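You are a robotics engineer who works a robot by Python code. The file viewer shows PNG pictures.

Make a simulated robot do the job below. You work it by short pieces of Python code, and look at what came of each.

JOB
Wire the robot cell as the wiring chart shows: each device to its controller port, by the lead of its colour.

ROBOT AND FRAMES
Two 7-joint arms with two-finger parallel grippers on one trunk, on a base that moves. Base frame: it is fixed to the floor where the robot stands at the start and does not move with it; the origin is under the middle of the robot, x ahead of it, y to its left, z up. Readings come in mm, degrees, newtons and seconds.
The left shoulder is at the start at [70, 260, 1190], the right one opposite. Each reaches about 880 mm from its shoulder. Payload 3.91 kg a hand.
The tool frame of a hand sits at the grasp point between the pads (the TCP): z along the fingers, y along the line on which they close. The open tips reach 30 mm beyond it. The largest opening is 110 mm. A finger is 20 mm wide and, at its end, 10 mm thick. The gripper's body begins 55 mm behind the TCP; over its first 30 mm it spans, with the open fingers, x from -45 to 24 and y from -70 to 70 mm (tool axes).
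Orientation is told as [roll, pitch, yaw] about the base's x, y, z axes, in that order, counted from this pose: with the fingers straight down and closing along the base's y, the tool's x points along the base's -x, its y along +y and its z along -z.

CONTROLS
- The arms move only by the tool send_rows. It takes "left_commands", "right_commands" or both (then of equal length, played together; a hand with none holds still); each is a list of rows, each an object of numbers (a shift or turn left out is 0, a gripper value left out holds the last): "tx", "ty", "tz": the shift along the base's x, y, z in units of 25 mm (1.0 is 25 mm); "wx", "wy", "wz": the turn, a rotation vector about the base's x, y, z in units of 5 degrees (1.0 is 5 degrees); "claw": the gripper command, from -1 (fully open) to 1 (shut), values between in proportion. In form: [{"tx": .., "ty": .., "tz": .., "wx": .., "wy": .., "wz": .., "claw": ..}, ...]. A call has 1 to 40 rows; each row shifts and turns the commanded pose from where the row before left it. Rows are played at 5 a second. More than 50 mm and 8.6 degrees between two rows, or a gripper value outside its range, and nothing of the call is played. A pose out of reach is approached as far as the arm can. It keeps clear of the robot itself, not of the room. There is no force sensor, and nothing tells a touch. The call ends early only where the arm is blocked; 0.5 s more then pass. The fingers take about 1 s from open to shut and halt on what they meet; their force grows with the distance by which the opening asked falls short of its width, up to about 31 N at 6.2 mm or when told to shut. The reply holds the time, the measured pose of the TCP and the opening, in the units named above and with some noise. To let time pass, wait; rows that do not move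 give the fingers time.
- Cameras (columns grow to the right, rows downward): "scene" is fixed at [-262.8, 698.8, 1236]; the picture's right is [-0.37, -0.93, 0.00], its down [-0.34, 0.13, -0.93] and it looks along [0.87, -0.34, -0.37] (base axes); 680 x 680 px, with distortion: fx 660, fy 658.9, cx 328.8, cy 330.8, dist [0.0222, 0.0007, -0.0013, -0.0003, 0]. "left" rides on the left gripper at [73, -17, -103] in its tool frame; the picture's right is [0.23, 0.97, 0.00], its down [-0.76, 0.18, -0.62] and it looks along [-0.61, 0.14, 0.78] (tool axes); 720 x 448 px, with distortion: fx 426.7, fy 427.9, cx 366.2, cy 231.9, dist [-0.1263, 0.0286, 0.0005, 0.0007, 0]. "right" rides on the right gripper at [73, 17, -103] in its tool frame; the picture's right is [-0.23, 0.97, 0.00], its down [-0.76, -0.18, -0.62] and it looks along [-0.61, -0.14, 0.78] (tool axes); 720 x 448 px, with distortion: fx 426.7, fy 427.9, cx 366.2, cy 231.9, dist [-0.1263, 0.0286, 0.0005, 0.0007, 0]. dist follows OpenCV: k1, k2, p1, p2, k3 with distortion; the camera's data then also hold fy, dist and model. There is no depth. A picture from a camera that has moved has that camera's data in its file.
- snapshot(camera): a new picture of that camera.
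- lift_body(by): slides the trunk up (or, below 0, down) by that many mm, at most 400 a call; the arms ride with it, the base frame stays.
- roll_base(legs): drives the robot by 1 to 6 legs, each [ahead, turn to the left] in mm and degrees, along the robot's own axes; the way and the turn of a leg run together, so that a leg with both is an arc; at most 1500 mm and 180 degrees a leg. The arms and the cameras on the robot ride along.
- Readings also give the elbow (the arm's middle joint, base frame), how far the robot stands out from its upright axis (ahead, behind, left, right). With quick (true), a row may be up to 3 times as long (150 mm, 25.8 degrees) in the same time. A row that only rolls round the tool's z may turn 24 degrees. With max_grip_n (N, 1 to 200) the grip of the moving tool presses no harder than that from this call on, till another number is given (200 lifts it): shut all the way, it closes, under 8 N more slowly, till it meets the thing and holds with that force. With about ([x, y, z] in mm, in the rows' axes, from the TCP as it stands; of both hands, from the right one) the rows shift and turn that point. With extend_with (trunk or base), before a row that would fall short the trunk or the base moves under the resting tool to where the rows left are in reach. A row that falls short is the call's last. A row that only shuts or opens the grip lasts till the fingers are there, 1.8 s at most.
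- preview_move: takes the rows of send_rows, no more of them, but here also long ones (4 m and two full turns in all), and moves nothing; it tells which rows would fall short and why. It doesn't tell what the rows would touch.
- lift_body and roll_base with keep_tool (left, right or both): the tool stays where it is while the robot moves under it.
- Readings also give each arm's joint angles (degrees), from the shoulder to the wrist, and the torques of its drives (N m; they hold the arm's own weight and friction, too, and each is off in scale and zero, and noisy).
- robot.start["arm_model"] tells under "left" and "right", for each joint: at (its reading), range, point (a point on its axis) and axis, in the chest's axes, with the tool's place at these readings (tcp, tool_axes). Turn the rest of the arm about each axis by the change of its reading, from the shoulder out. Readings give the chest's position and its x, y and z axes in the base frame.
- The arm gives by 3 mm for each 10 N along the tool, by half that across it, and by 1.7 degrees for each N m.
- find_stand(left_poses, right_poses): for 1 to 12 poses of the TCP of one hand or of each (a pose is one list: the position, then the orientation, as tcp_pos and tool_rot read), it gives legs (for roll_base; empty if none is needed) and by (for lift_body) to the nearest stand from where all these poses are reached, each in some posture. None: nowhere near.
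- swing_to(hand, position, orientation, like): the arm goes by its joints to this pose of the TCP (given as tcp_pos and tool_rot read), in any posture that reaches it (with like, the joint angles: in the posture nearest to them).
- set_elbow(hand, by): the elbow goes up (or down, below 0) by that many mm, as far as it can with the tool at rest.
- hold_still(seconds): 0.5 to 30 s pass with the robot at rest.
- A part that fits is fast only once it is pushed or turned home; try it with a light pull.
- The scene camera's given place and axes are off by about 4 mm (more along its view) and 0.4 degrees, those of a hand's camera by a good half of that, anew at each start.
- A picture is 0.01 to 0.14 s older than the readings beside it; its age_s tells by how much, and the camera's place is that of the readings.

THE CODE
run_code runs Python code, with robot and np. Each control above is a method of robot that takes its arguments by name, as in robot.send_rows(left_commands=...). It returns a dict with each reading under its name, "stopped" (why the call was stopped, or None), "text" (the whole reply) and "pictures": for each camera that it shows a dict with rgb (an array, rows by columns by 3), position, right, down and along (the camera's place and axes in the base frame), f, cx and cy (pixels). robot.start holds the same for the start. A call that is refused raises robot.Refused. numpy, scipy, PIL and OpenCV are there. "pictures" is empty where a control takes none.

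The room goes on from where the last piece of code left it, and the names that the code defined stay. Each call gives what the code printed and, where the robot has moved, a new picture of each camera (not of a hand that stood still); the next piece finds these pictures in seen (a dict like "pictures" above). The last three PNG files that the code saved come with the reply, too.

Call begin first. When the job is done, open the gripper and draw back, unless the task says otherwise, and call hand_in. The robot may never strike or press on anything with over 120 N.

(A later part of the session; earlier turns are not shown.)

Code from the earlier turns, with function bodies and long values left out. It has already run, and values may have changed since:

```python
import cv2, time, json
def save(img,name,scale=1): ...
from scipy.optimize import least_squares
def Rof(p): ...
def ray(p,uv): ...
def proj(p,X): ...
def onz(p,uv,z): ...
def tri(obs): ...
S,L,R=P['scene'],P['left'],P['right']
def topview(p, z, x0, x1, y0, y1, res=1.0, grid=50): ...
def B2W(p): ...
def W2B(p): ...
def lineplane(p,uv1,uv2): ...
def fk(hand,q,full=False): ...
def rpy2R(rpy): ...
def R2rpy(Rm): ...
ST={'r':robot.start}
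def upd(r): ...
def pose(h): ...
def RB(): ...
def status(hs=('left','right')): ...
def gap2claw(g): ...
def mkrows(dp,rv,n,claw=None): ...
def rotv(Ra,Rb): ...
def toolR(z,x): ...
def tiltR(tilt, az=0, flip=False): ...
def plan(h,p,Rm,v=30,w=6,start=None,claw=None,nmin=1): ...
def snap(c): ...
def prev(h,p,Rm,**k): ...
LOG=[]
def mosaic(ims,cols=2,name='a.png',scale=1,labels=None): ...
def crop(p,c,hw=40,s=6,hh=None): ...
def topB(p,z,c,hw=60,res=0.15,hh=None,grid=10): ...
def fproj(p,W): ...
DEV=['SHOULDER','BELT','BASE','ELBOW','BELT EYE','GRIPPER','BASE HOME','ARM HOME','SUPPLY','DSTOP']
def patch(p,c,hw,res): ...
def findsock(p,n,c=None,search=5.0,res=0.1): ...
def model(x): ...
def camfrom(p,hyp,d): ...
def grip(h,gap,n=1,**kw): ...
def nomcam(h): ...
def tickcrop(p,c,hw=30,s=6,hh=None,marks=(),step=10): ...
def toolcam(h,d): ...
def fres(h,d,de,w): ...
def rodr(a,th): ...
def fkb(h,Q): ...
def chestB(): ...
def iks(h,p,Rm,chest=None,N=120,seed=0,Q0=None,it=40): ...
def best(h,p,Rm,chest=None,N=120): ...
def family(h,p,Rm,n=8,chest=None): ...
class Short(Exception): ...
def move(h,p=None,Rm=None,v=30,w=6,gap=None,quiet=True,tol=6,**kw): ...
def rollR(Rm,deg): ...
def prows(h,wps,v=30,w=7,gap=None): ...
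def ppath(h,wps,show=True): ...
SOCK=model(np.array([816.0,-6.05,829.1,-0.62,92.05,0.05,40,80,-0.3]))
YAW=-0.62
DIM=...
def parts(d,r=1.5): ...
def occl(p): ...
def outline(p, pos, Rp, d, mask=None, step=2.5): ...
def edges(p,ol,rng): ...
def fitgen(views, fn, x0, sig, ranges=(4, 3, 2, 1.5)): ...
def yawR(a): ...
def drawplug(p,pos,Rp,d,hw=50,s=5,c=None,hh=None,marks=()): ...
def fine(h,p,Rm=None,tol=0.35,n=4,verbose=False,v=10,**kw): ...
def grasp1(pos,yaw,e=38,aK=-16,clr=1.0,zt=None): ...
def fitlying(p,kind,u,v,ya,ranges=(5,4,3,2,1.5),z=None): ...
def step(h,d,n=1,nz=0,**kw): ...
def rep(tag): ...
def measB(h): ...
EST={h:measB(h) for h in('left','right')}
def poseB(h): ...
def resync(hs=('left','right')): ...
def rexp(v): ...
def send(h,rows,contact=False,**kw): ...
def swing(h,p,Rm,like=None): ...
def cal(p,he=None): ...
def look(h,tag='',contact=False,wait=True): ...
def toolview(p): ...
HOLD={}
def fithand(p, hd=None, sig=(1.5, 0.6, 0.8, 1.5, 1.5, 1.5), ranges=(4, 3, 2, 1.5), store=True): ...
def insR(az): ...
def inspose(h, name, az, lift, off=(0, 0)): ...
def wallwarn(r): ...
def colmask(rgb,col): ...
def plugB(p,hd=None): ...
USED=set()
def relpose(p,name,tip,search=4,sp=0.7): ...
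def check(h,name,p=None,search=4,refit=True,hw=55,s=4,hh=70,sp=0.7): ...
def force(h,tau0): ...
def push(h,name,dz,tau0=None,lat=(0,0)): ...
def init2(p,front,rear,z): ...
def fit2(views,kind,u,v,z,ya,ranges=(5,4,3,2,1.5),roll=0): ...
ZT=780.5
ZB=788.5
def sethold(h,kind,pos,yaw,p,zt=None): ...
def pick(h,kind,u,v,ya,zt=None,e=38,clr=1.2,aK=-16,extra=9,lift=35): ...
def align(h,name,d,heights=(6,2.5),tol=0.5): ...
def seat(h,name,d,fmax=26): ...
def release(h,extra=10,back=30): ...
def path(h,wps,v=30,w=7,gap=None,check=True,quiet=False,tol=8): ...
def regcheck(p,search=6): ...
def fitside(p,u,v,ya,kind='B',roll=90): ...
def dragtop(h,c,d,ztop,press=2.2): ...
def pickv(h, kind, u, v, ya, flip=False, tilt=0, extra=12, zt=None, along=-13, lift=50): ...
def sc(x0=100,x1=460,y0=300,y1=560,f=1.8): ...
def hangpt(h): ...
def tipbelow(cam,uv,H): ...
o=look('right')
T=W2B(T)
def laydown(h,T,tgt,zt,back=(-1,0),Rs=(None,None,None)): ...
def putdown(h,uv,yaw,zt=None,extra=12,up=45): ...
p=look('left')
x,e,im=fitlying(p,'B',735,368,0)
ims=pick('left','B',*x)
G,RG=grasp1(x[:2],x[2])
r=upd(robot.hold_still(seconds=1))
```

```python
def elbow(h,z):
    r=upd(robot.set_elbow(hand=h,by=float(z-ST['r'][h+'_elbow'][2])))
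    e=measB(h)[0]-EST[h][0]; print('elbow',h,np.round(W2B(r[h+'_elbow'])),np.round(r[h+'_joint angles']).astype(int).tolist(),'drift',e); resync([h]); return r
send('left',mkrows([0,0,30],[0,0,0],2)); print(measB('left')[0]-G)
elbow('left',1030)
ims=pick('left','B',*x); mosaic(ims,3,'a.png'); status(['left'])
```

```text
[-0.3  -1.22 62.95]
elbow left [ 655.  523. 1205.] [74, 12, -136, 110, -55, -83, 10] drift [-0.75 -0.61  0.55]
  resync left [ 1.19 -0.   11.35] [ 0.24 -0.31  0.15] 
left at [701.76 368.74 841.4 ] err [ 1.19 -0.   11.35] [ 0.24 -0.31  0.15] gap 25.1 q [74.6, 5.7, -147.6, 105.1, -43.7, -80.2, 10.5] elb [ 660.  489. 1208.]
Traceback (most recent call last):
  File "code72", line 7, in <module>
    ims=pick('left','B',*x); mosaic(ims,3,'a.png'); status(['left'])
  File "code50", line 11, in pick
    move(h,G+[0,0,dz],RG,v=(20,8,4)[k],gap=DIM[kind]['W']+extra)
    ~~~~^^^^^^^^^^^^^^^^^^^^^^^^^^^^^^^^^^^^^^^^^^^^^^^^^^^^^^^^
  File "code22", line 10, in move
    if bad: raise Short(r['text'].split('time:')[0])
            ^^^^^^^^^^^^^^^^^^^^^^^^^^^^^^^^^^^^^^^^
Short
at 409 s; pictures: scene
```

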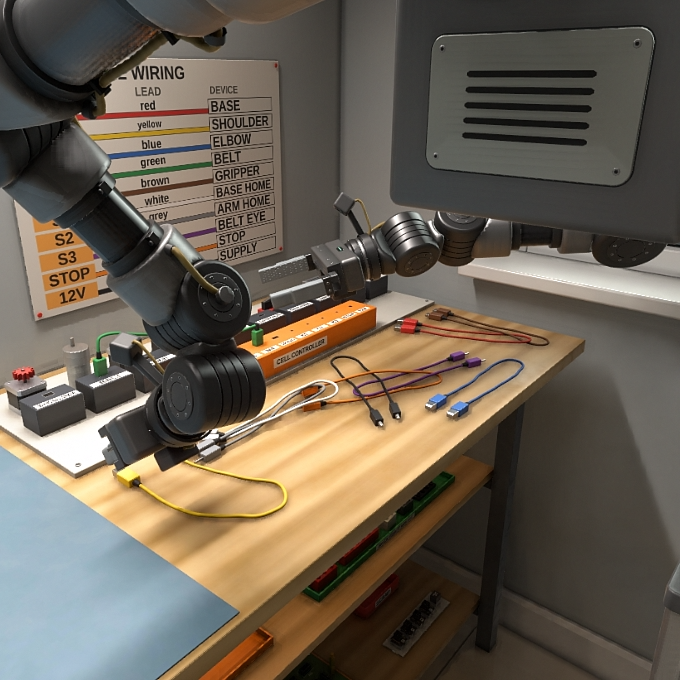

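```python
def near(h,p,Rm,q0):
    # posture at (p,Rm) that continues from posture q0
    Q,mar,pts=iks(h,p,Rm,Q0=np.array(q0,float)+np.random.default_rng(0).normal(0,8,(60,7)),it=60)
    if len(Q)==0: return None
    i=np.argmin(np.abs(Q-q0).max(1)-np.minimum(mar,20)); return Q[i],mar[i],pts[i,3]
move('left',[720,368,980],v=25)
b=near('left',[740,380,960],tiltR(62,0),[23,29,-87,98,54,-54,-142]); print(b)
swing('left',[740,380,960],tiltR(62,0),b[0])
path('left',[(G+[0,0,60],RG)])
ims=pick('left','B',*x); mosaic(ims,3,'a.png'); status(['left'])
```

```text
None
Traceback (most recent call last):
  File "code73", line 9, in <module>
    swing('left',[740,380,960],tiltR(62,0),b[0])
                                           ~^^^
TypeError: 'NoneType' object is not subscriptable
at 412 s; pictures: scene, left
```

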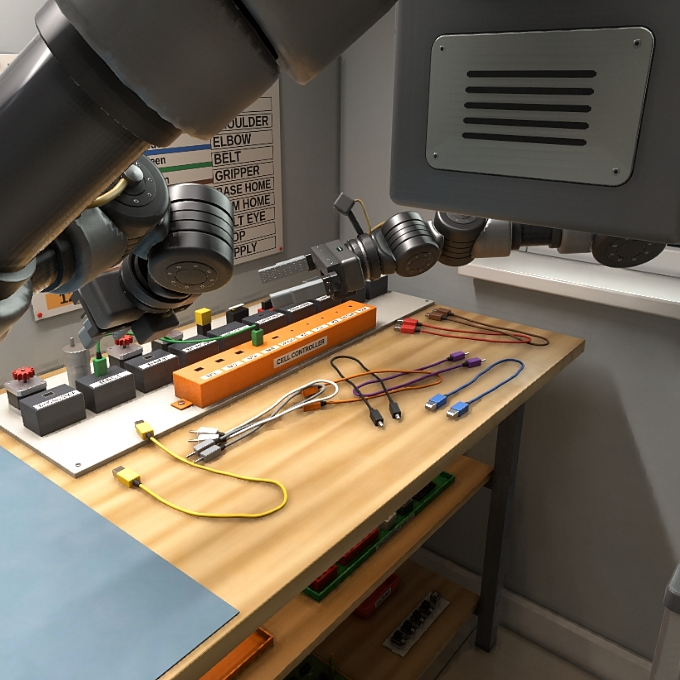

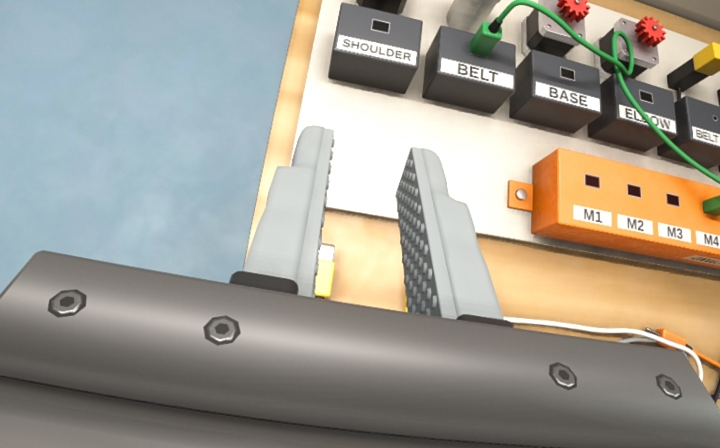

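```python
status(['left']); ppath('left',[(G+[0,0,60],RG),(G,RG)])
family('left',[740,380,960],tiltR(62,0),6)
```

```text
left B [718.92 368.36 978.85] z [ 0.79 -0.02 -0.61] x [ 0.61 -0.02  0.79] gap 25.1 q [39.2, 34.5, -65.7, 125.7, -52.0, -88.0, -58.6] elb [ 517.9   653.61 1091.8 ]
t 411.8 base [225.79 207.98] 29.0 chest z 1335.6 out [586.0, 284.0, 527.0, 550.0]
6 left hand would fall short: row 6 (row 6: joint 3 at its end (1 is at the shoulder); short by 31.0 mm and 0.0 degrees; another posture of the arm reaches the last pose; with extend_with the robot looks for a place from which the rows are in reach)
   [ -4.   1. -26. 119.  37. -49. 163.] 9 elb [300. 462. 956.]
   [  0.  10. -37. 118.  48. -50. 168.] 4 elb [328. 513. 960.]
   [ -9. -23.   0. 119.  11. -46. 150.] 0 elb [274. 320. 987.]
   [ 61.  27. -99. 116. -84. -95.   3.] 0 elb [ 607.  606. 1160.]
   [  71.   26. -116.  118.  -60.  -92.   -7.] 22 elb [ 631.  602. 1210.]
   [  86.   18. -147.  119.   -3.  -90.  -33.] 0 elb [ 664.  561. 1285.]
at 412 s; pictures: scene
```

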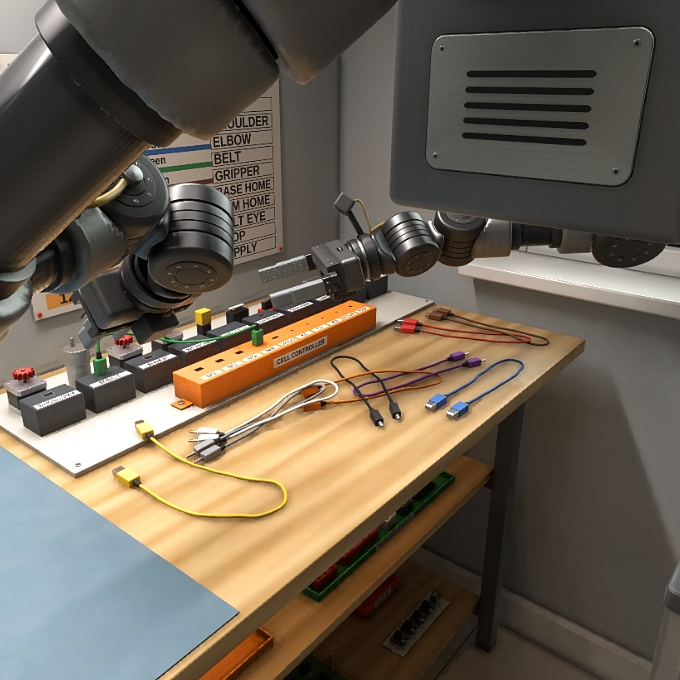

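```python
def trunk(z,keep='both'):
    r=upd(robot.lift_body(by=float(z-ST['r']['chest position'][2]),keep_tool=keep))
    print('trunk',r['chest position'][2],[np.round(measB(h)[0]-EST[h][0],1) for h in('left','right')],'right ext',round(W2B(r['robot x, y, heading'][:2]+[0])[1]-r['stands out'][3])); resync(); return r
trunk(1260)
if ppath('left',[(G+[0,0,60],RG),(G,RG)]):
    path('left',[(G+[0,0,60],RG)])
    ims=pick('left','B',*x); mosaic(ims,3,'a.png'); status(['left'])
```

```text
trunk 1259.5 [array([-0.8,  0.6,  0.1]), array([ 1. , -0.9,  0.3])] right ext -360
6 every row is in reach
left at [701. 369. 868.] gap 25.1 q [49, 32, -84, 123, -69, -89, -27] elb [ 559.  642. 1042.] right ext -360 
  lying [734.03 368.76  -1.56] 0.63 tool-G [-0.7  -0.15 22.26]
  lying [734.07 368.45  -1.29] 0.53 tool-G [ 0.29 -0.9   8.4 ]
  lying [733.96 368.2   -1.2 ] 0.52 tool-G [-0.06 -0.03 -0.17]
  held gap 14.7 shift [ 0.25  0.38 -0.04 -0.08  0.    0.37] 0.5 [ 3.87 -0.48 39.74]
left B [700.76 369.52 843.06] z [ 0.79 -0.02 -0.62] x [ 0.62 -0.01  0.79] gap 14.7 q [61.5, 27.2, -105.5, 118.3, -67.1, -87.8, -9.5] elb [ 608.32  610.15 1081.5 ]
t 423.5 base [225.79 207.98] 29.0 chest z 1259.0 out [586.0, 284.0, 476.0, 568.0]
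at 424 s; pictures: scene, left, a.png
```

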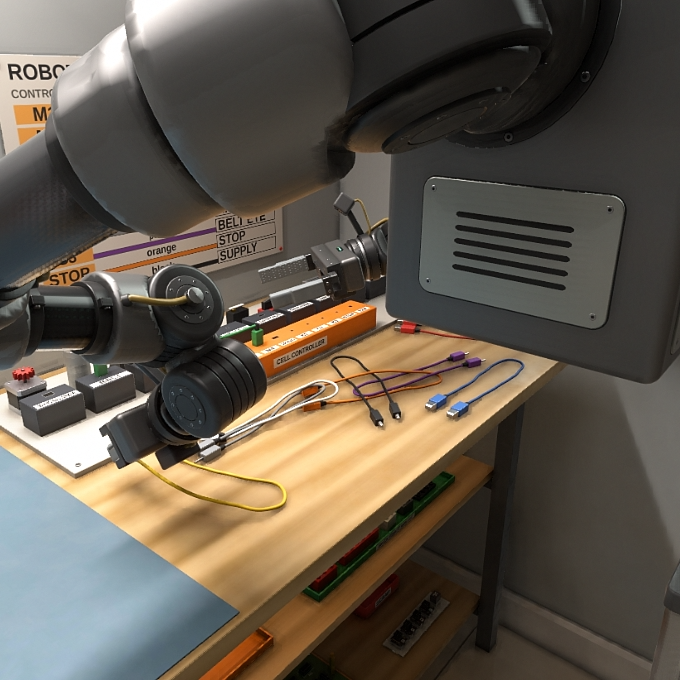

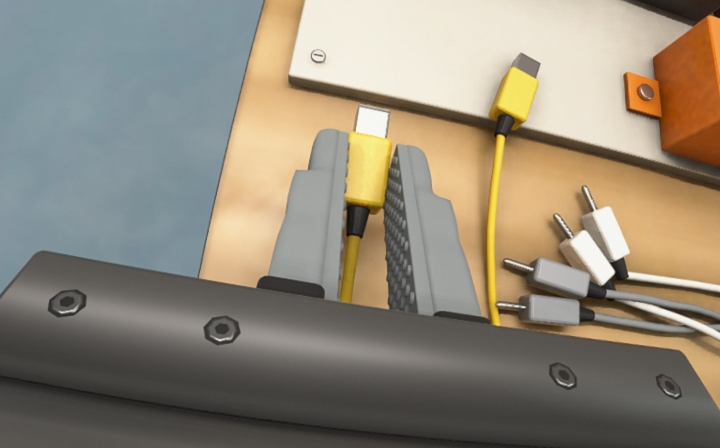

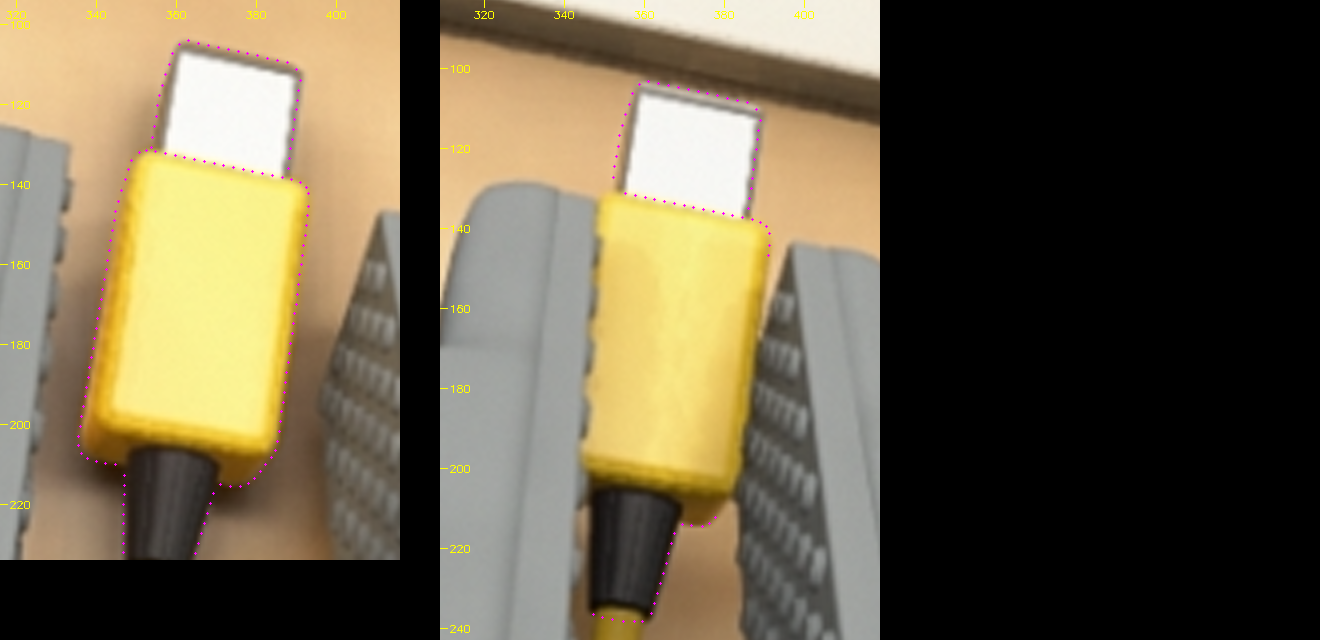

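```python
TIGHT=(1.5,0.15,0.15,0.3,0.1,0.25)
sethold('left','B',[733.96,368.2],-1.2,cal(LOG[-2])); print(fithand(cal(LOG[-1]),sig=TIGHT)[0],HOLD['left']['p'])
p0,Rn=poseB('left'); path('left',[([740,370,920],None)],v=20)
trunk(1325)
pi,Ri=inspose('left','SHOULDER',YAW,45)
path('left',[([770,365,930],rollR(Rn,-90)),([810,360,935],Ri),(pi,Ri)],v=20)
move('left',inspose('left','SHOULDER',YAW,12)[0],Ri,v=10)
d,ok,im,p=check('left','SHOULDER'); save(im,'a.png'); o=look('right'); save(o['rgb'],'b.png')
```

```text
[ 0.26  0.33 -0.06 -0.09  0.    0.15] [ 3.87 -0.37 39.75]
left at [740. 370. 920.] gap 14.7 q [33, 32, -52, 124, -54, -86, -69] elb [502. 643. 989.] right ext -360 
trunk 1324.1 [array([-1.1, -1.5, -0.9]), array([ 0. ,  0.4, -0.4])] right ext -344
left at [891. 355. 921.] gap 14.7 q [29, 7, -27, 86, -7, -74, 34] elb [ 503.  500. 1007.] right ext -344 
SHOULDER id126 corr [0.27 1.   0.61] [-0.01  0.    0.  ] [('SHOULDER', 0.7)] TIP [ 0.78  1.8  13.18] slip [-0.36 -0.09]
at 437 s; pictures: scene, left, a.png, b.png
```

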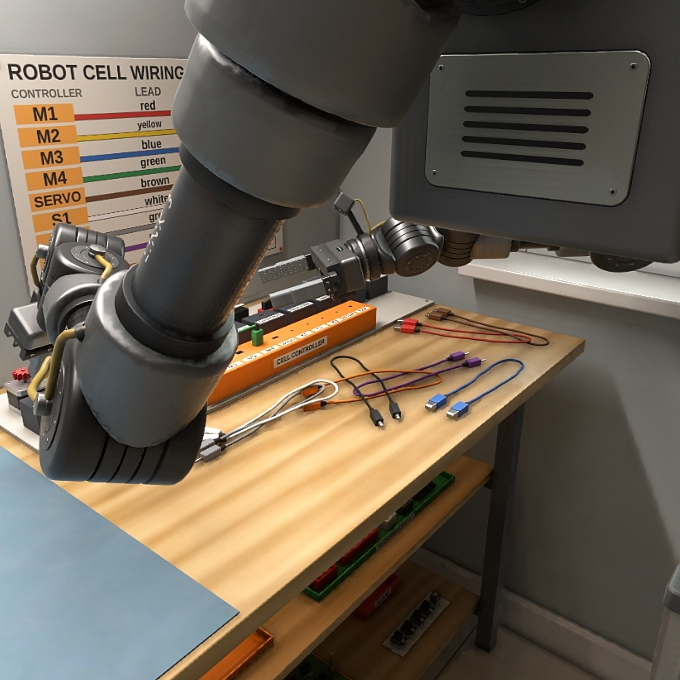

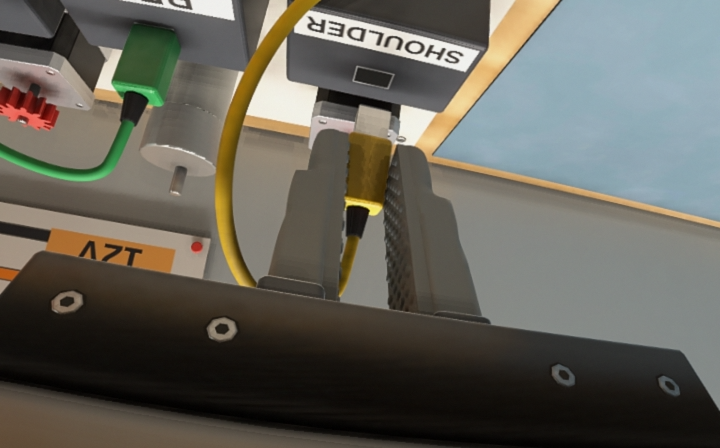

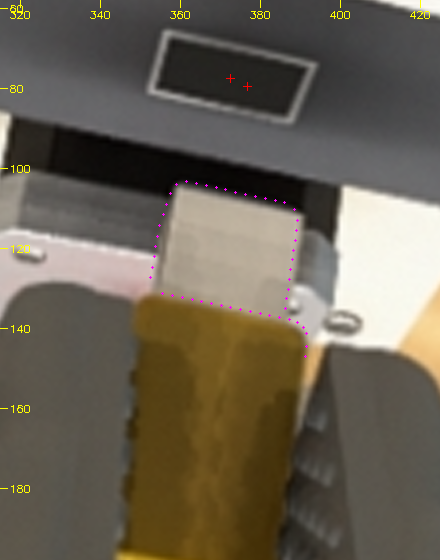

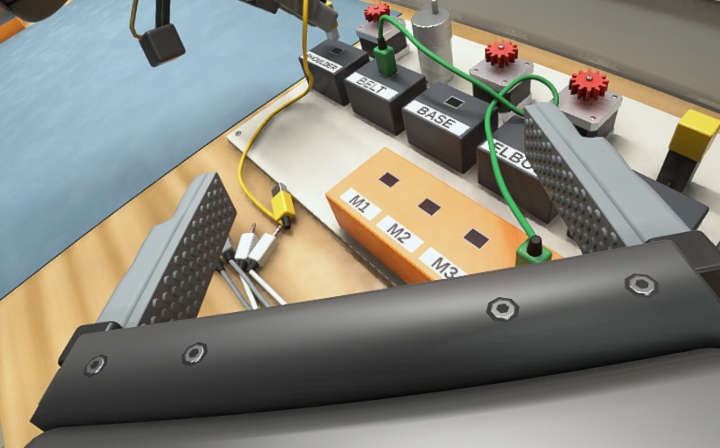

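```python
def labelrect(p,n):
    X,sc_=findsock(p,n,search=5); im=patch(p,X,45,0.1); g=im.min(2).astype(np.float32)
    th=(g[560:700,350:550].max()+np.median(g[400:420,300:330]))/2
    M=cv2.morphologyEx((g>th).astype(np.uint8),cv2.MORPH_CLOSE,np.ones((25,25),np.uint8)); M[:520]=0
    nn,lab,st,_=cv2.connectedComponentsWithStats(M); k=np.bincount(lab[590:680,400:500].ravel())[1:].argmax()+1
    pts=np.argwhere(lab==k)[:,::-1].astype(np.float32); (cx,cy),(w,hh),an=cv2.minAreaRect(pts)
    return round((450-cy)*0.1,2),round((450-cx)*0.1,2),round(max(w,hh)*0.1,2),round(min(w,hh)*0.1,2),round(an,1),im
ims=[]
for i,n in[(25,'BELT'),(0,'ELBOW'),(2,'GRIPPER'),(3,'ARM HOME'),(24,'M2'),(24,'M3'),(5,'S1'),(4,'S3')]:
    q=cal(LOG[i]); out=labelrect(q,n); print(n,out[:5]); ims.append(cv2.resize(out[5],None,fx=0.35,fy=0.35))
mosaic(ims,4,'a.png')
```

```text
BELT (-22.3, 0.26, 60.92, 12.75, 0.6)
ELBOW (-21.9, 0.28, 60.38, 12.51, 0.5)
GRIPPER (-22.04, 0.17, 60.38, 12.44, 0.5)
ARM HOME (-22.07, 0.22, 60.15, 12.23, 0.6)
M2 (-28.11, 0.26, 34.33, 11.4, 0.4)
M3 (-28.15, 0.37, 34.29, 11.31, 0.7)
S1 (-27.93, 0.34, 33.82, 11.04, 0.8)
S3 (-27.98, 0.25, 33.96, 11.01, 0.5)
at 437 s; pictures: a.png
```

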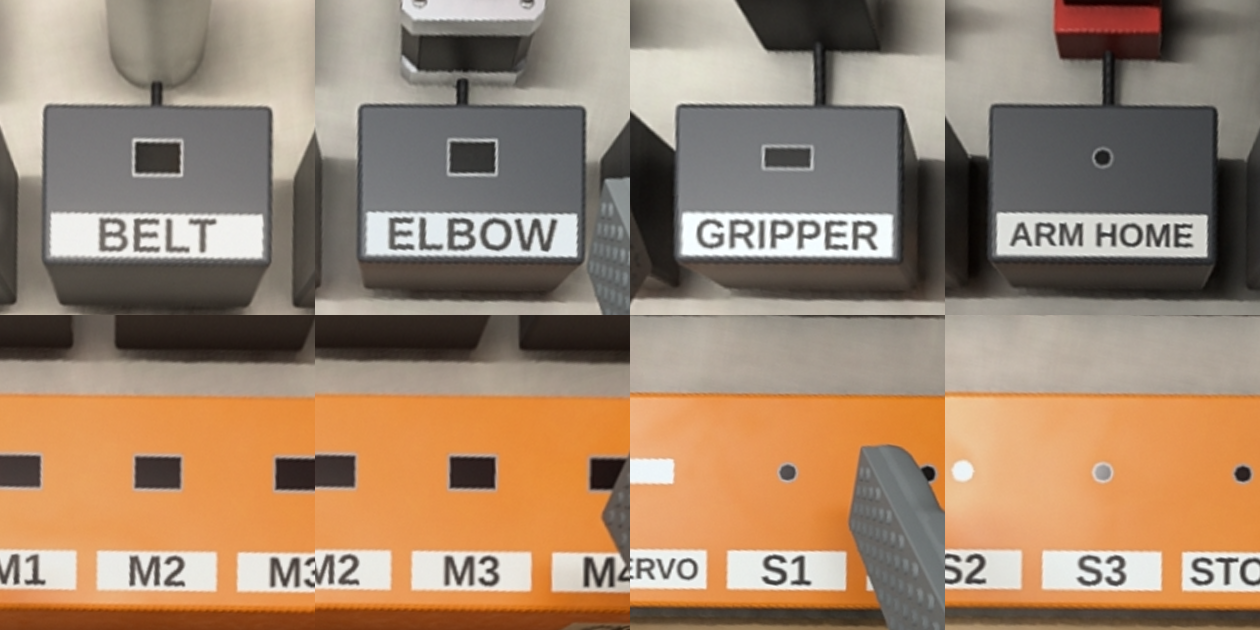

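```python
def labelends(n):
    du,hw,hh=(-22.0,30.0,6.0) if n in DEV else (-28.0,17.0,5.5)
    return [(SOCK[n]+yawR(YAW)@np.array([du,sg*hw,0]),sg,hh) for sg in(1,-1)]
def findend(p,c,sg,hh,search=4,res=0.1):
    m=110; im=patch(p,c,m*res+search,res).min(2).astype(np.float32); im=np.log(im+20)
    g=np.arange(m,-m-1,-1)*res; U,V=np.meshgrid(g,g,indexing='ij'); d=np.maximum(abs(U)-hh,V*sg)
    T=(-d*np.exp(-(d/0.9)**2)).astype(np.float32); T[abs(V*sg)>9]=0; mk=((abs(d)<1.8)&(abs(V*sg)<=9)).astype(np.float32); T-=mk*T.sum()/mk.sum()
    Cc=cv2.matchTemplate(im,T,cv2.TM_CCORR); _,_,_,loc=cv2.minMaxLoc(Cc); k=(Cc.shape[0]-1)/2
    w=im[loc[1]:loc[1]+2*m+1,loc[0]:loc[0]+2*m+1][mk>0]; sc_=np.corrcoef(w,np.clip(-d,-0.6,0.6)[mk>0])[0,1]
    return c+np.array([-(loc[1]-k)*res,-(loc[0]-k)*res,0]),sc_
def relpose(p,name,tip,search=4,sp=0.7):
    obs=[]; M=occl(p)
    def vis(X,mg):
        uv=fproj(p,B2W(X))[0]; return mg<uv[0]<720-mg and mg*0.6<uv[1]<400 and not M[int(uv[1]),int(uv[0])]
    for n in SOCK:
        if (n in DEV)!=(name in DEV) or np.linalg.norm(SOCK[n]-SOCK[name])>125: continue
        if n not in USED and vis(SOCK[n],25) and (n!=name or tip[2]-SOCK[n][2]>4):
            X,s_=findsock(p,n,search=search)
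            if s_>0.55 and np.abs(X-SOCK[n]).max()<search-0.1: obs.append((n,fproj(p,B2W(X))[0],s_,SOCK[n],0.3 if n==name else 0.5))
        for c,sg,hh in labelends(n):
            if np.linalg.norm(c-SOCK[name])<115 and vis(c,25):
                X,s_=findend(p,c,sg,hh,search)
                if s_>0.8 and np.abs(X-c).max()<search-0.1: obs.append(('lab',fproj(p,B2W(X))[0],s_,c,0.7))
    def res(x):
        return np.r_[np.concatenate([(fproj(p,B2W(rexp(x[3:])@(c-tip)+tip-x[:3]))[0]-uv)/sg for n,uv,_,c,sg in obs]+[np.zeros(0)]),x[:3]/sp,x[3:]/0.2]
    s=least_squares(res,np.zeros(6),loss='soft_l1')
    return s.x,obs,np.sqrt(np.mean(s.fun[:-6]**2)) if obs else 9
def check(h,name,p=None,search=4,refit=True,hw=55,s=4,hh=70,sp=0.7,pre=''):
    p=p or look(h); x1=None
    if refit: x1,e,_,_=fithand(p,sig=(0.5,0.2,0.05,0.1,0.05,0.3),ranges=(2,1.5),store=False)
    pos,Rp=plugB(p); tip=pos+Rp[:,0]*DIM[HOLD[h]['kind']]['tl']
    x,obs,rms=relpose(p,name,tip,search,sp); d=tip+x[:3]-SOCK[name]; nl=sum(o[0]=='lab' for o in obs)
    print(f'{pre}{name} id{p["id"]} TIP',d,'corr',np.round(x[:3],1),f'socks {len(obs)-nl}{"*" if any(o[0]==name for o in obs) else ""} labs {nl} rms {rms:.1f}','slip',None if x1 is None else np.round(x1[:2],1))
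    c=np.round(fproj(p,B2W(pos+Rp[:,0]*5))[0]); X=SOCK[name]-x[:3]
    return d,len(obs)>1,drawplug(p,pos,Rp,DIM[HOLD[h]['kind']],hw=hw,s=s,hh=hh,c=c,marks=fproj(p,B2W([X,[tip[0],tip[1],X[2]]]))),p
def push(h,name,dz,tau0=None,lat=(0,0)):
    r=send(h,mkrows(B2W([lat[0],lat[1],-dz]),[0,0,0],max(1,int(np.ceil(abs(dz)/1.5)))),contact=True)
    p=look(h,contact=True)
    return check(h,name,p,sp=1.0,pre=f"  lag {np.round(p['tB']-EST[h][0],1)} F {np.round(force(h,tau0))} ")
d,ok,im,p=check('left','SHOULDER',p)
pos,Rp=plugB(p)
for n in('SHOULDER','BELT'):
    for c,sg,hh in labelends(n): X,s_=findend(p,c,sg,hh); print(n,X-c,s_)
print(findsock(p,'SHOULDER')[0]-SOCK['SHOULDER'])
d,im=align('left','SHOULDER',d); save(im,'a.png')
```

```text
SHOULDER id126 TIP [ 1.03  1.81 13.01] corr [0.5 1.  0.4] socks 1* labs 1 rms 0.3 slip [-0.4 -0.1]
SHOULDER [-1.1 -1.1  0. ] 0.950544214493676
SHOULDER [-1.   1.2  0. ] 0.6143940208193438
BELT [ 2.3 -0.7  0. ] 0.4738674149523095
numpy/lib/_function_base_impl.py:3065: RuntimeWarning: invalid value encountered in divide
  c /= stddev[:, None]
numpy/lib/_function_base_impl.py:3066: RuntimeWarning: invalid value encountered in divide
  c /= stddev[None, :]
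BELT [-2.5 -3.9  0. ] nan
[-1.2 -1.1  0. ]
SHOULDER id128 TIP [ 0.18 -0.13  6.  ] corr [0.5 1.4 0.3] socks 1* labs 3 rms 0.5 slip [-0.4 -0.1]
SHOULDER id129 TIP [ 0.53 -0.35  2.71] corr [0.4 0.7 0.6] socks 0 labs 3 rms 0.2 slip [-0.3 -0.1]
SHOULDER id130 TIP [ 0.49 -0.27  2.73] corr [0.5 0.7 0.6] socks 0 labs 3 rms 0.2 slip [-0.3 -0.1]
SHOULDER id131 TIP [-0.83 -0.18  2.55] corr [ 0.2  1.2 -0.1] socks 0 labs 3 rms 0.4 slip [-0.3 -0.1]
SHOULDER id132 TIP [0.12 0.36 2.39] corr [ 1.   1.2 -0.1] socks 0 labs 3 rms 0.5 slip [-0.3 -0.1]
at 442 s; pictures: scene, left, a.png
```

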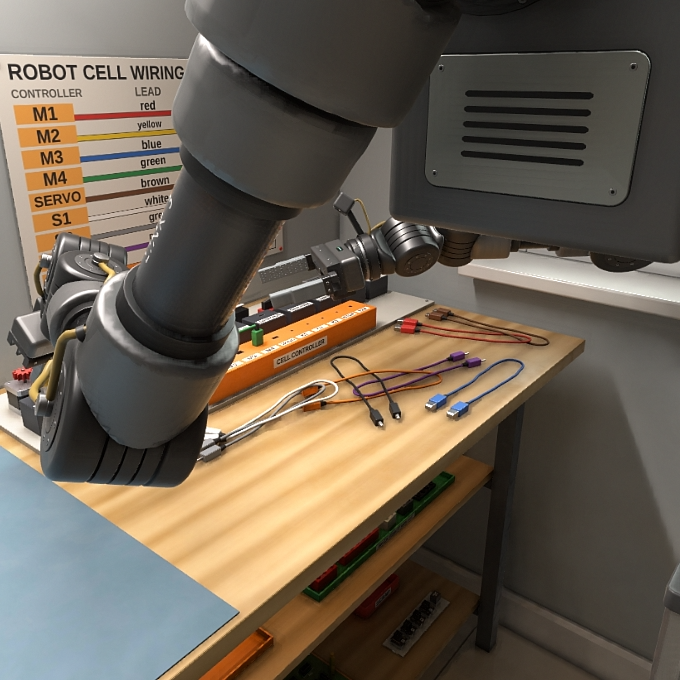

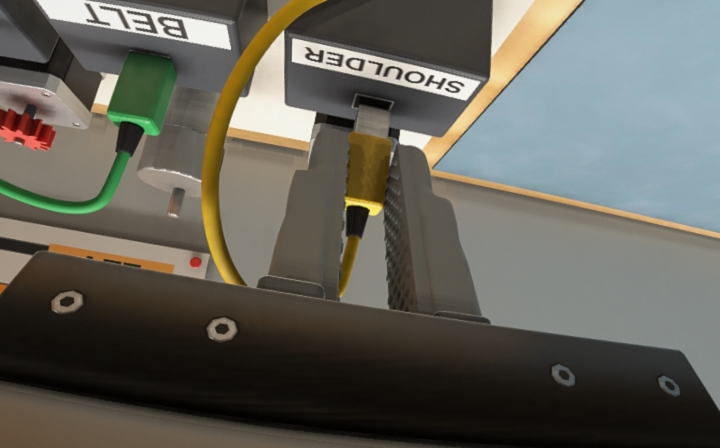

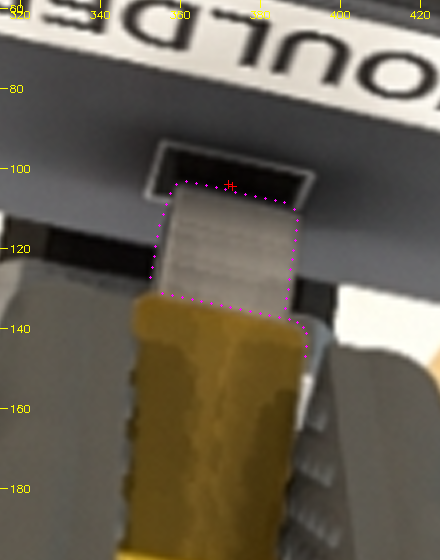

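```python
import warnings; warnings.filterwarnings('ignore')
ims=seat('left','SHOULDER',d)
a=release('left'); mosaic(ims,3,'a.png')
move('left',poseB('left')[0]+[-45,10,25],v=10)
o=look('right'); save(o['rgb'],'b.png',1.5)
```

```text
lag [-0.1 -0.7  2.1] F [ 0. -2.  3.] SHOULDER id133 TIP [ 0.02 -0.05 -1.39] corr [ 0.7  1.6 -0.2] socks 0 labs 3 rms 0.4 slip [-0.  -0.1]
  lag [-1.1 -0.8  1.3] F [ 2. -2.  4.] SHOULDER id134 TIP [ 0.42 -0.19 -5.06] corr [ 1.9  1.6 -0.3] socks 0 labs 4 rms 0.5 slip [ 0. -0.]
  lag [-0.  -0.7  3. ] F [ 2. -2.  5.] SHOULDER id135 TIP [ 0.49 -0.17 -6.07] corr [ 0.8  1.5 -0. ] socks 0 labs 4 rms 0.6 slip [ 0.1 -0. ]
  lag [ 0.6 -0.1  5. ] F [ 1. -1.  9.] SHOULDER id136 TIP [ 0.5  -0.21 -7.21] corr [-0.   0.9 -0.2] socks 0 labs 4 rms 0.5 slip [ 0.2 -0. ]
  lag [-0.1 -0.7  6.2] F [-1.  0. 12.] SHOULDER id137 TIP [ 0.57 -0.3  -8.24] corr [0.7 1.3 0.5] socks 0 labs 4 rms 0.4 slip [-0.1  0. ]
  lag [-0.5 -0.9  5.9] F [-1.  0. 12.] SHOULDER id138 TIP [  0.56  -0.3  -12.14] corr [ 1.1  1.5 -0.1] socks 0 labs 4 rms 0.5 slip [-0. -0.]
  lag [-0.7 -0.6  6.3] F [-2.  0. 13.] SHOULDER id139 TIP [  0.47  -0.34 -12.21] corr [1.3 1.4 0.6] socks 0 labs 4 rms 0.4 slip [-0. -0.]
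  lag [-0.7 -0.6 -1.8] F [-0. -1. -5.] SHOULDER id140 TIP [  0.31  -0.25 -12.07] corr [1.9 1.5 0. ] socks 0 labs 4 rms 0.6 slip [ 0.  -0.1]
SEATED SHOULDER home -12.21 on pull -12.07
at 459 s; pictures: scene, left, a.png, b.png
```

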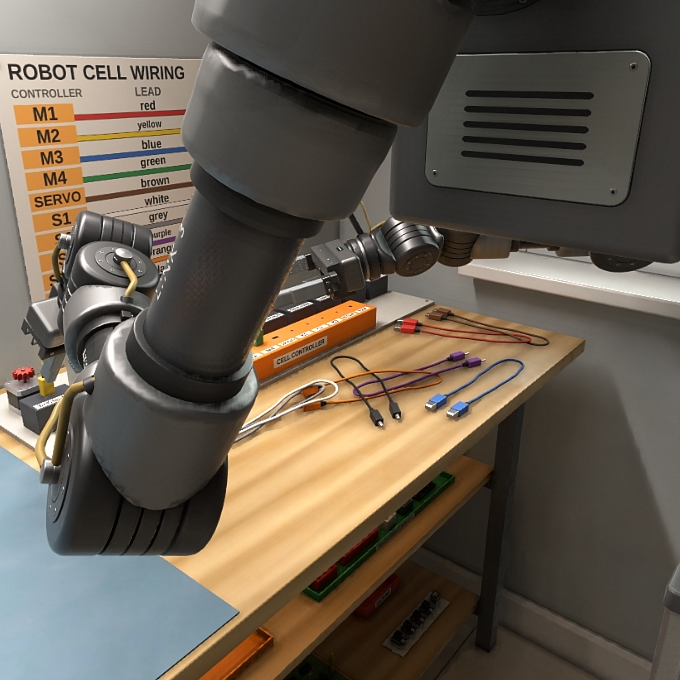

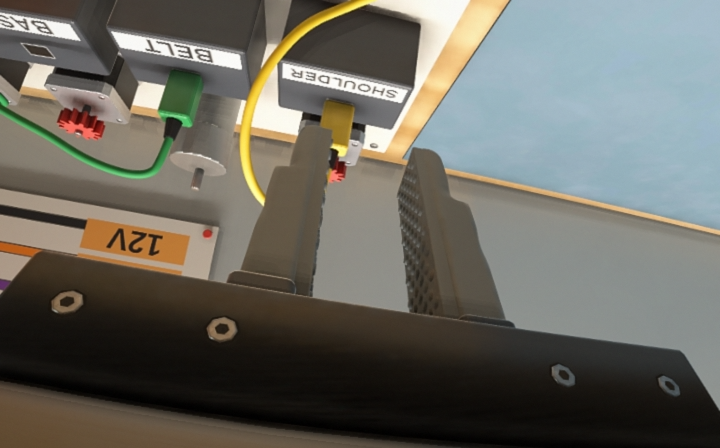

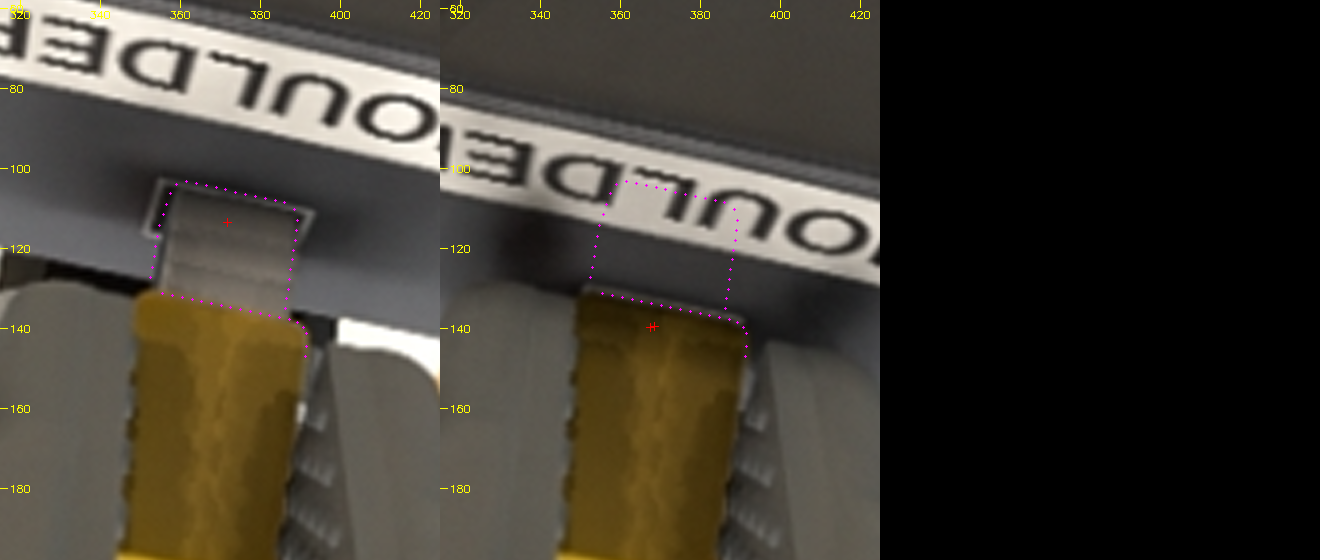

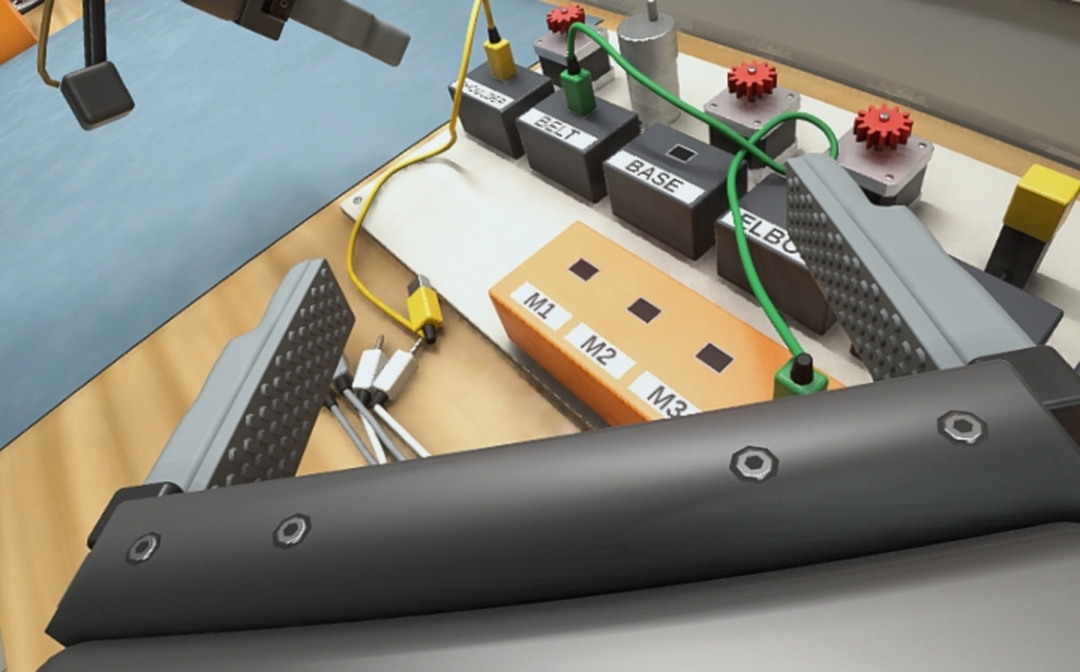

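```python
path('left',[([780,420,1000],None),([700,620,1060],tiltR(50,0,True))],gap=60)
u,v,ya=init2(o,(280,193),(286,215),792); print(u,v,ya)
path('right',[([715,205,880],tiltR(50,50))],gap=70)
p=look('right'); save(topB(p,792,(740,270),80,0.16,60),'a.png')
```

```text
left at [ 700.  620. 1060.] gap 59.8 q [17, -5, 30, 135, 42, -108, -68] elb [440. 448. 970.] right ext -344 
766.8772141907685 271.61300954578087 67.16235568605843
right at [715. 206. 879.] gap 70.1 q [21, 18, -49, 101, -30, -43, -140] elb [ 444. -150.  990.] right ext -224
at 464 s; pictures: scene, right, left, a.png
```

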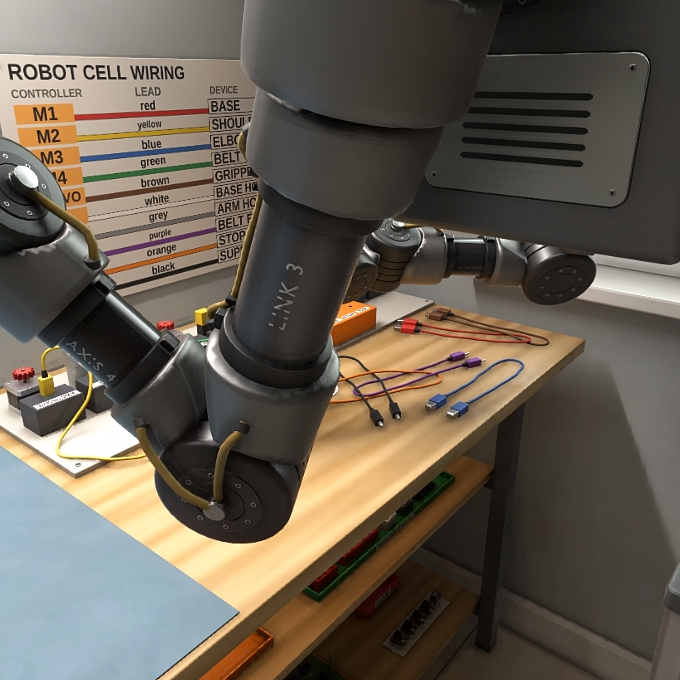

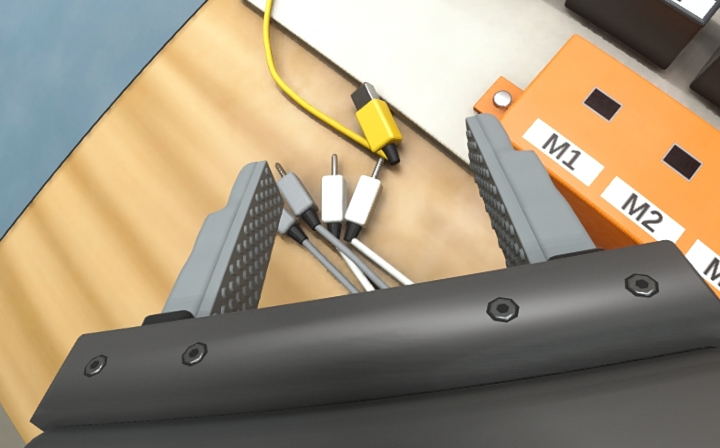

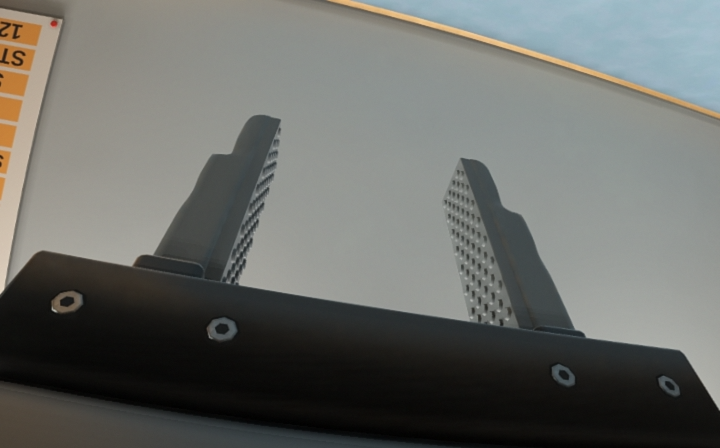

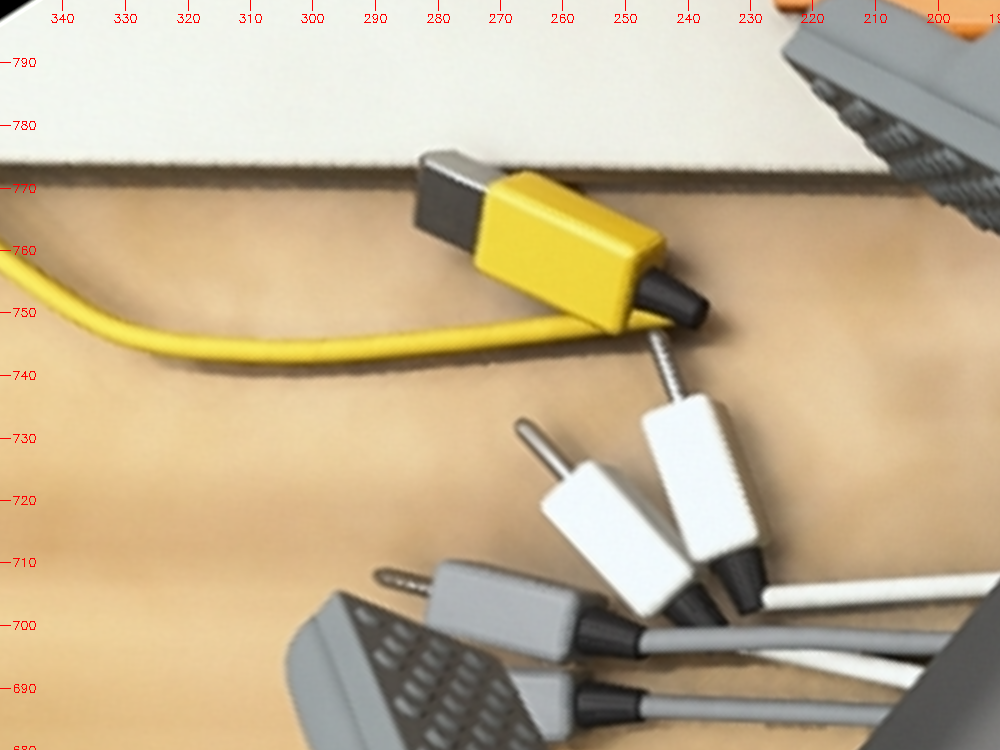

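```python
def fit6(views,kind,pos,ya,roll,pitch=0,ranges=(6,5,4,3,2,1.5),sig=(4,4,1.5,8,15,5)):
    d=DIM[kind]; fn=lambda x,p:(x[:3],yawR(x[3])@rexp([0,x[5],0])@rexp([x[4],0,0]),d)
    x,e=fitgen(views,fn,[*pos,ya,roll,pitch],np.array(sig),ranges)
    return x,e,fn(x,None)[1],[drawplug(p,*fn(x,p),hw=45,s=4,hh=55) for p in views]
ims=[]
for r0 in(-30,-45):
    x,e,Rp,im=fit6([p],'B',[767.5,271,790],66,r0); print(x,e); ims+=im
mosaic(ims,2,'a.png')
```

```text
[767.8  274.85 783.21  65.22 -32.    -6.27] 0.5225085333704375
[768.42 275.86 781.28  65.07 -34.58  -6.14] 0.4728919206606758
at 464 s; pictures: a.png
```

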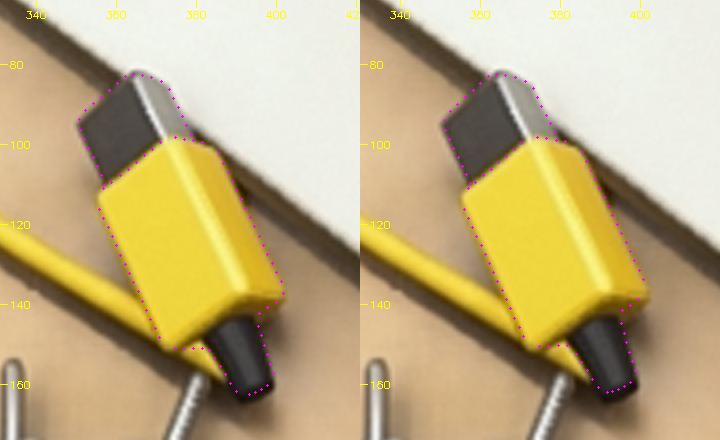

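```python
path('right',[([720,40,950],tiltR(72,52))],gap=110)
Rp=yawR(65.1)@rexp([-22,0,0]); Rg=toolR(-Rp[:,2],Rp[:,0]); c=np.array([766.5,271.3,789.5])-11*Rp[:,0]
G=c-27*Rg[:,2]; print(G); family('left',G,Rg,5)
b=best('left',[720,330,1000],Rg); print(b)
swing('left',[720,330,1000],Rg,b[0])
path('left',[(G-45*Rg[:,2],Rg)],gap=27)
p=look('left'); o=look('right'); x,e,Rp2,ims=fit6([p,o],'B',[766.5,271.3,789.5],65,-33); print(x,e); mosaic(ims,2,'a.png')
```

```text
right at [720.  40. 951.] gap 110.2 q [11, 42, -34, 110, -25, -7, -140] elb [ 372. -292. 1040.] right ext -375 
[752.69 265.58 814.53]
   [ 12.  -5. -22.  88.  -1. -79. -91.] 17 elb [404. 420. 963.]
   [ 22.   5. -30.  84. -48. -73. -35.] 28 elb [465. 483. 984.]
   [ 35.  13. -53.  82. -58. -60.  -3.] 25 elb [ 533.  528. 1032.]
   [  64.   15. -104.   84.  -47.  -37.   33.] 37 elb [ 633.  531. 1154.]
   [  84.   -2. -147.   87.  -23.  -23.   64.] 0 elb [ 673.  435. 1263.]
(array([  99.64,   20.87, -122.28,  119.18,  -52.2 ,  -26.04,   67.85]), np.float64(24.724749420166532), array([ 661.47,  572.97, 1369.79]))
swung left [ 700.13  619.88 1060.06] q [97.8, 22.1, -119.4, 119.2, -54.7, -26.6, 67.2] elb [ 662.  578. 1359.] [567.0, 284.0, 451.0, 581.0]
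left at [738. 273. 856.] gap 26.9 q [79, 12, -123, 95, -42, -32, 53] elb [ 665.  514. 1241.] right ext -373 
[765.54 271.62 789.57  63.81 -30.45  -0.89] 0.48345996504419314
at 474 s; pictures: scene, right, left, a.png
```

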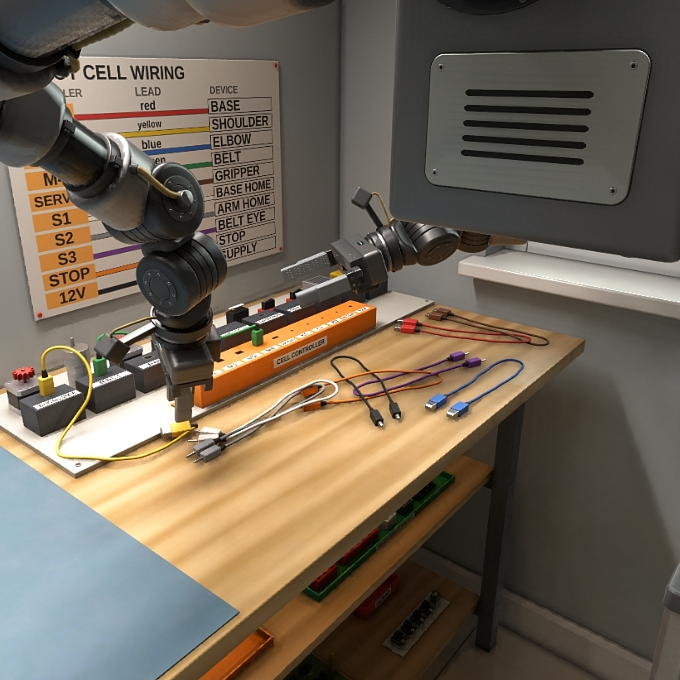

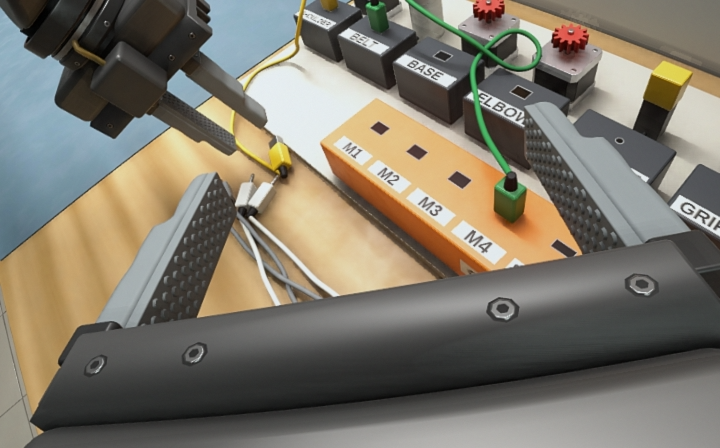

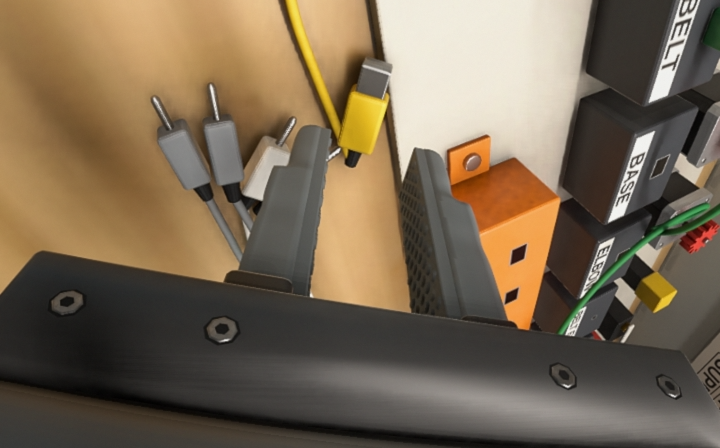

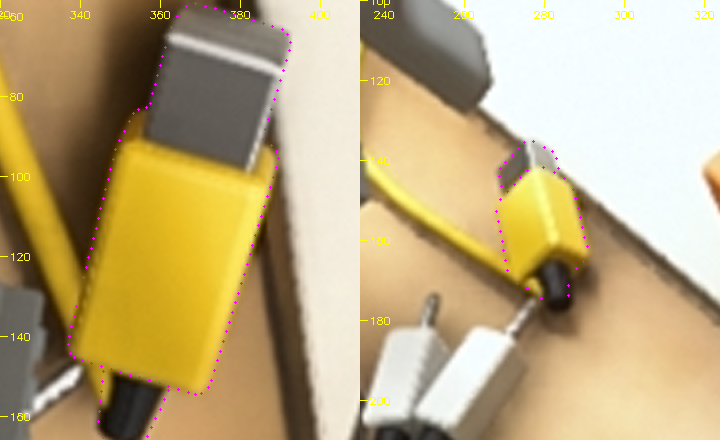

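```python
Rp=yawR(63.8)@rexp([-13,0,0]); Rg=toolR(-Rp[:,2],Rp[:,0]); c=x[:3]-11*Rp[:,0]
G=c-30.0*Rg[:,2]
move('left',G-15*Rg[:,2],Rg,v=8,gap=25); move('left',G-6*Rg[:,2],Rg,v=4,tol=3); move('left',G,Rg,v=3,tol=3)
grip('left',17); r=grip('left',0,2); print(r['left_finger_gap'])
move('left',poseB('left')[0]+[-8,0,45],v=8)
HOLD['left']=dict(kind='B',p=np.array([11,0,30.]),R=np.diag([1.,-1,-1]))
p=look('left'); x1,e,im,_=fithand(p,sig=(2,0.3,2,2,5,0.5),ranges=(6,4,3,2)); print(x1,e,HOLD['left']); save(im,'a.png')
```

```text
15.1
[-0.85  0.24 -0.7   2.19 -8.83 -0.53] 0.6633192617072367 {'kind': 'B', 'p': array([ 9.98, -0.06, 28.4 ]), 'R': array([[ 0.99,  0.01, -0.15],
       [ 0.01, -1.  ,  0.04],
       [-0.15, -0.04, -0.99]])}
at 481 s; pictures: scene, left, a.png
```

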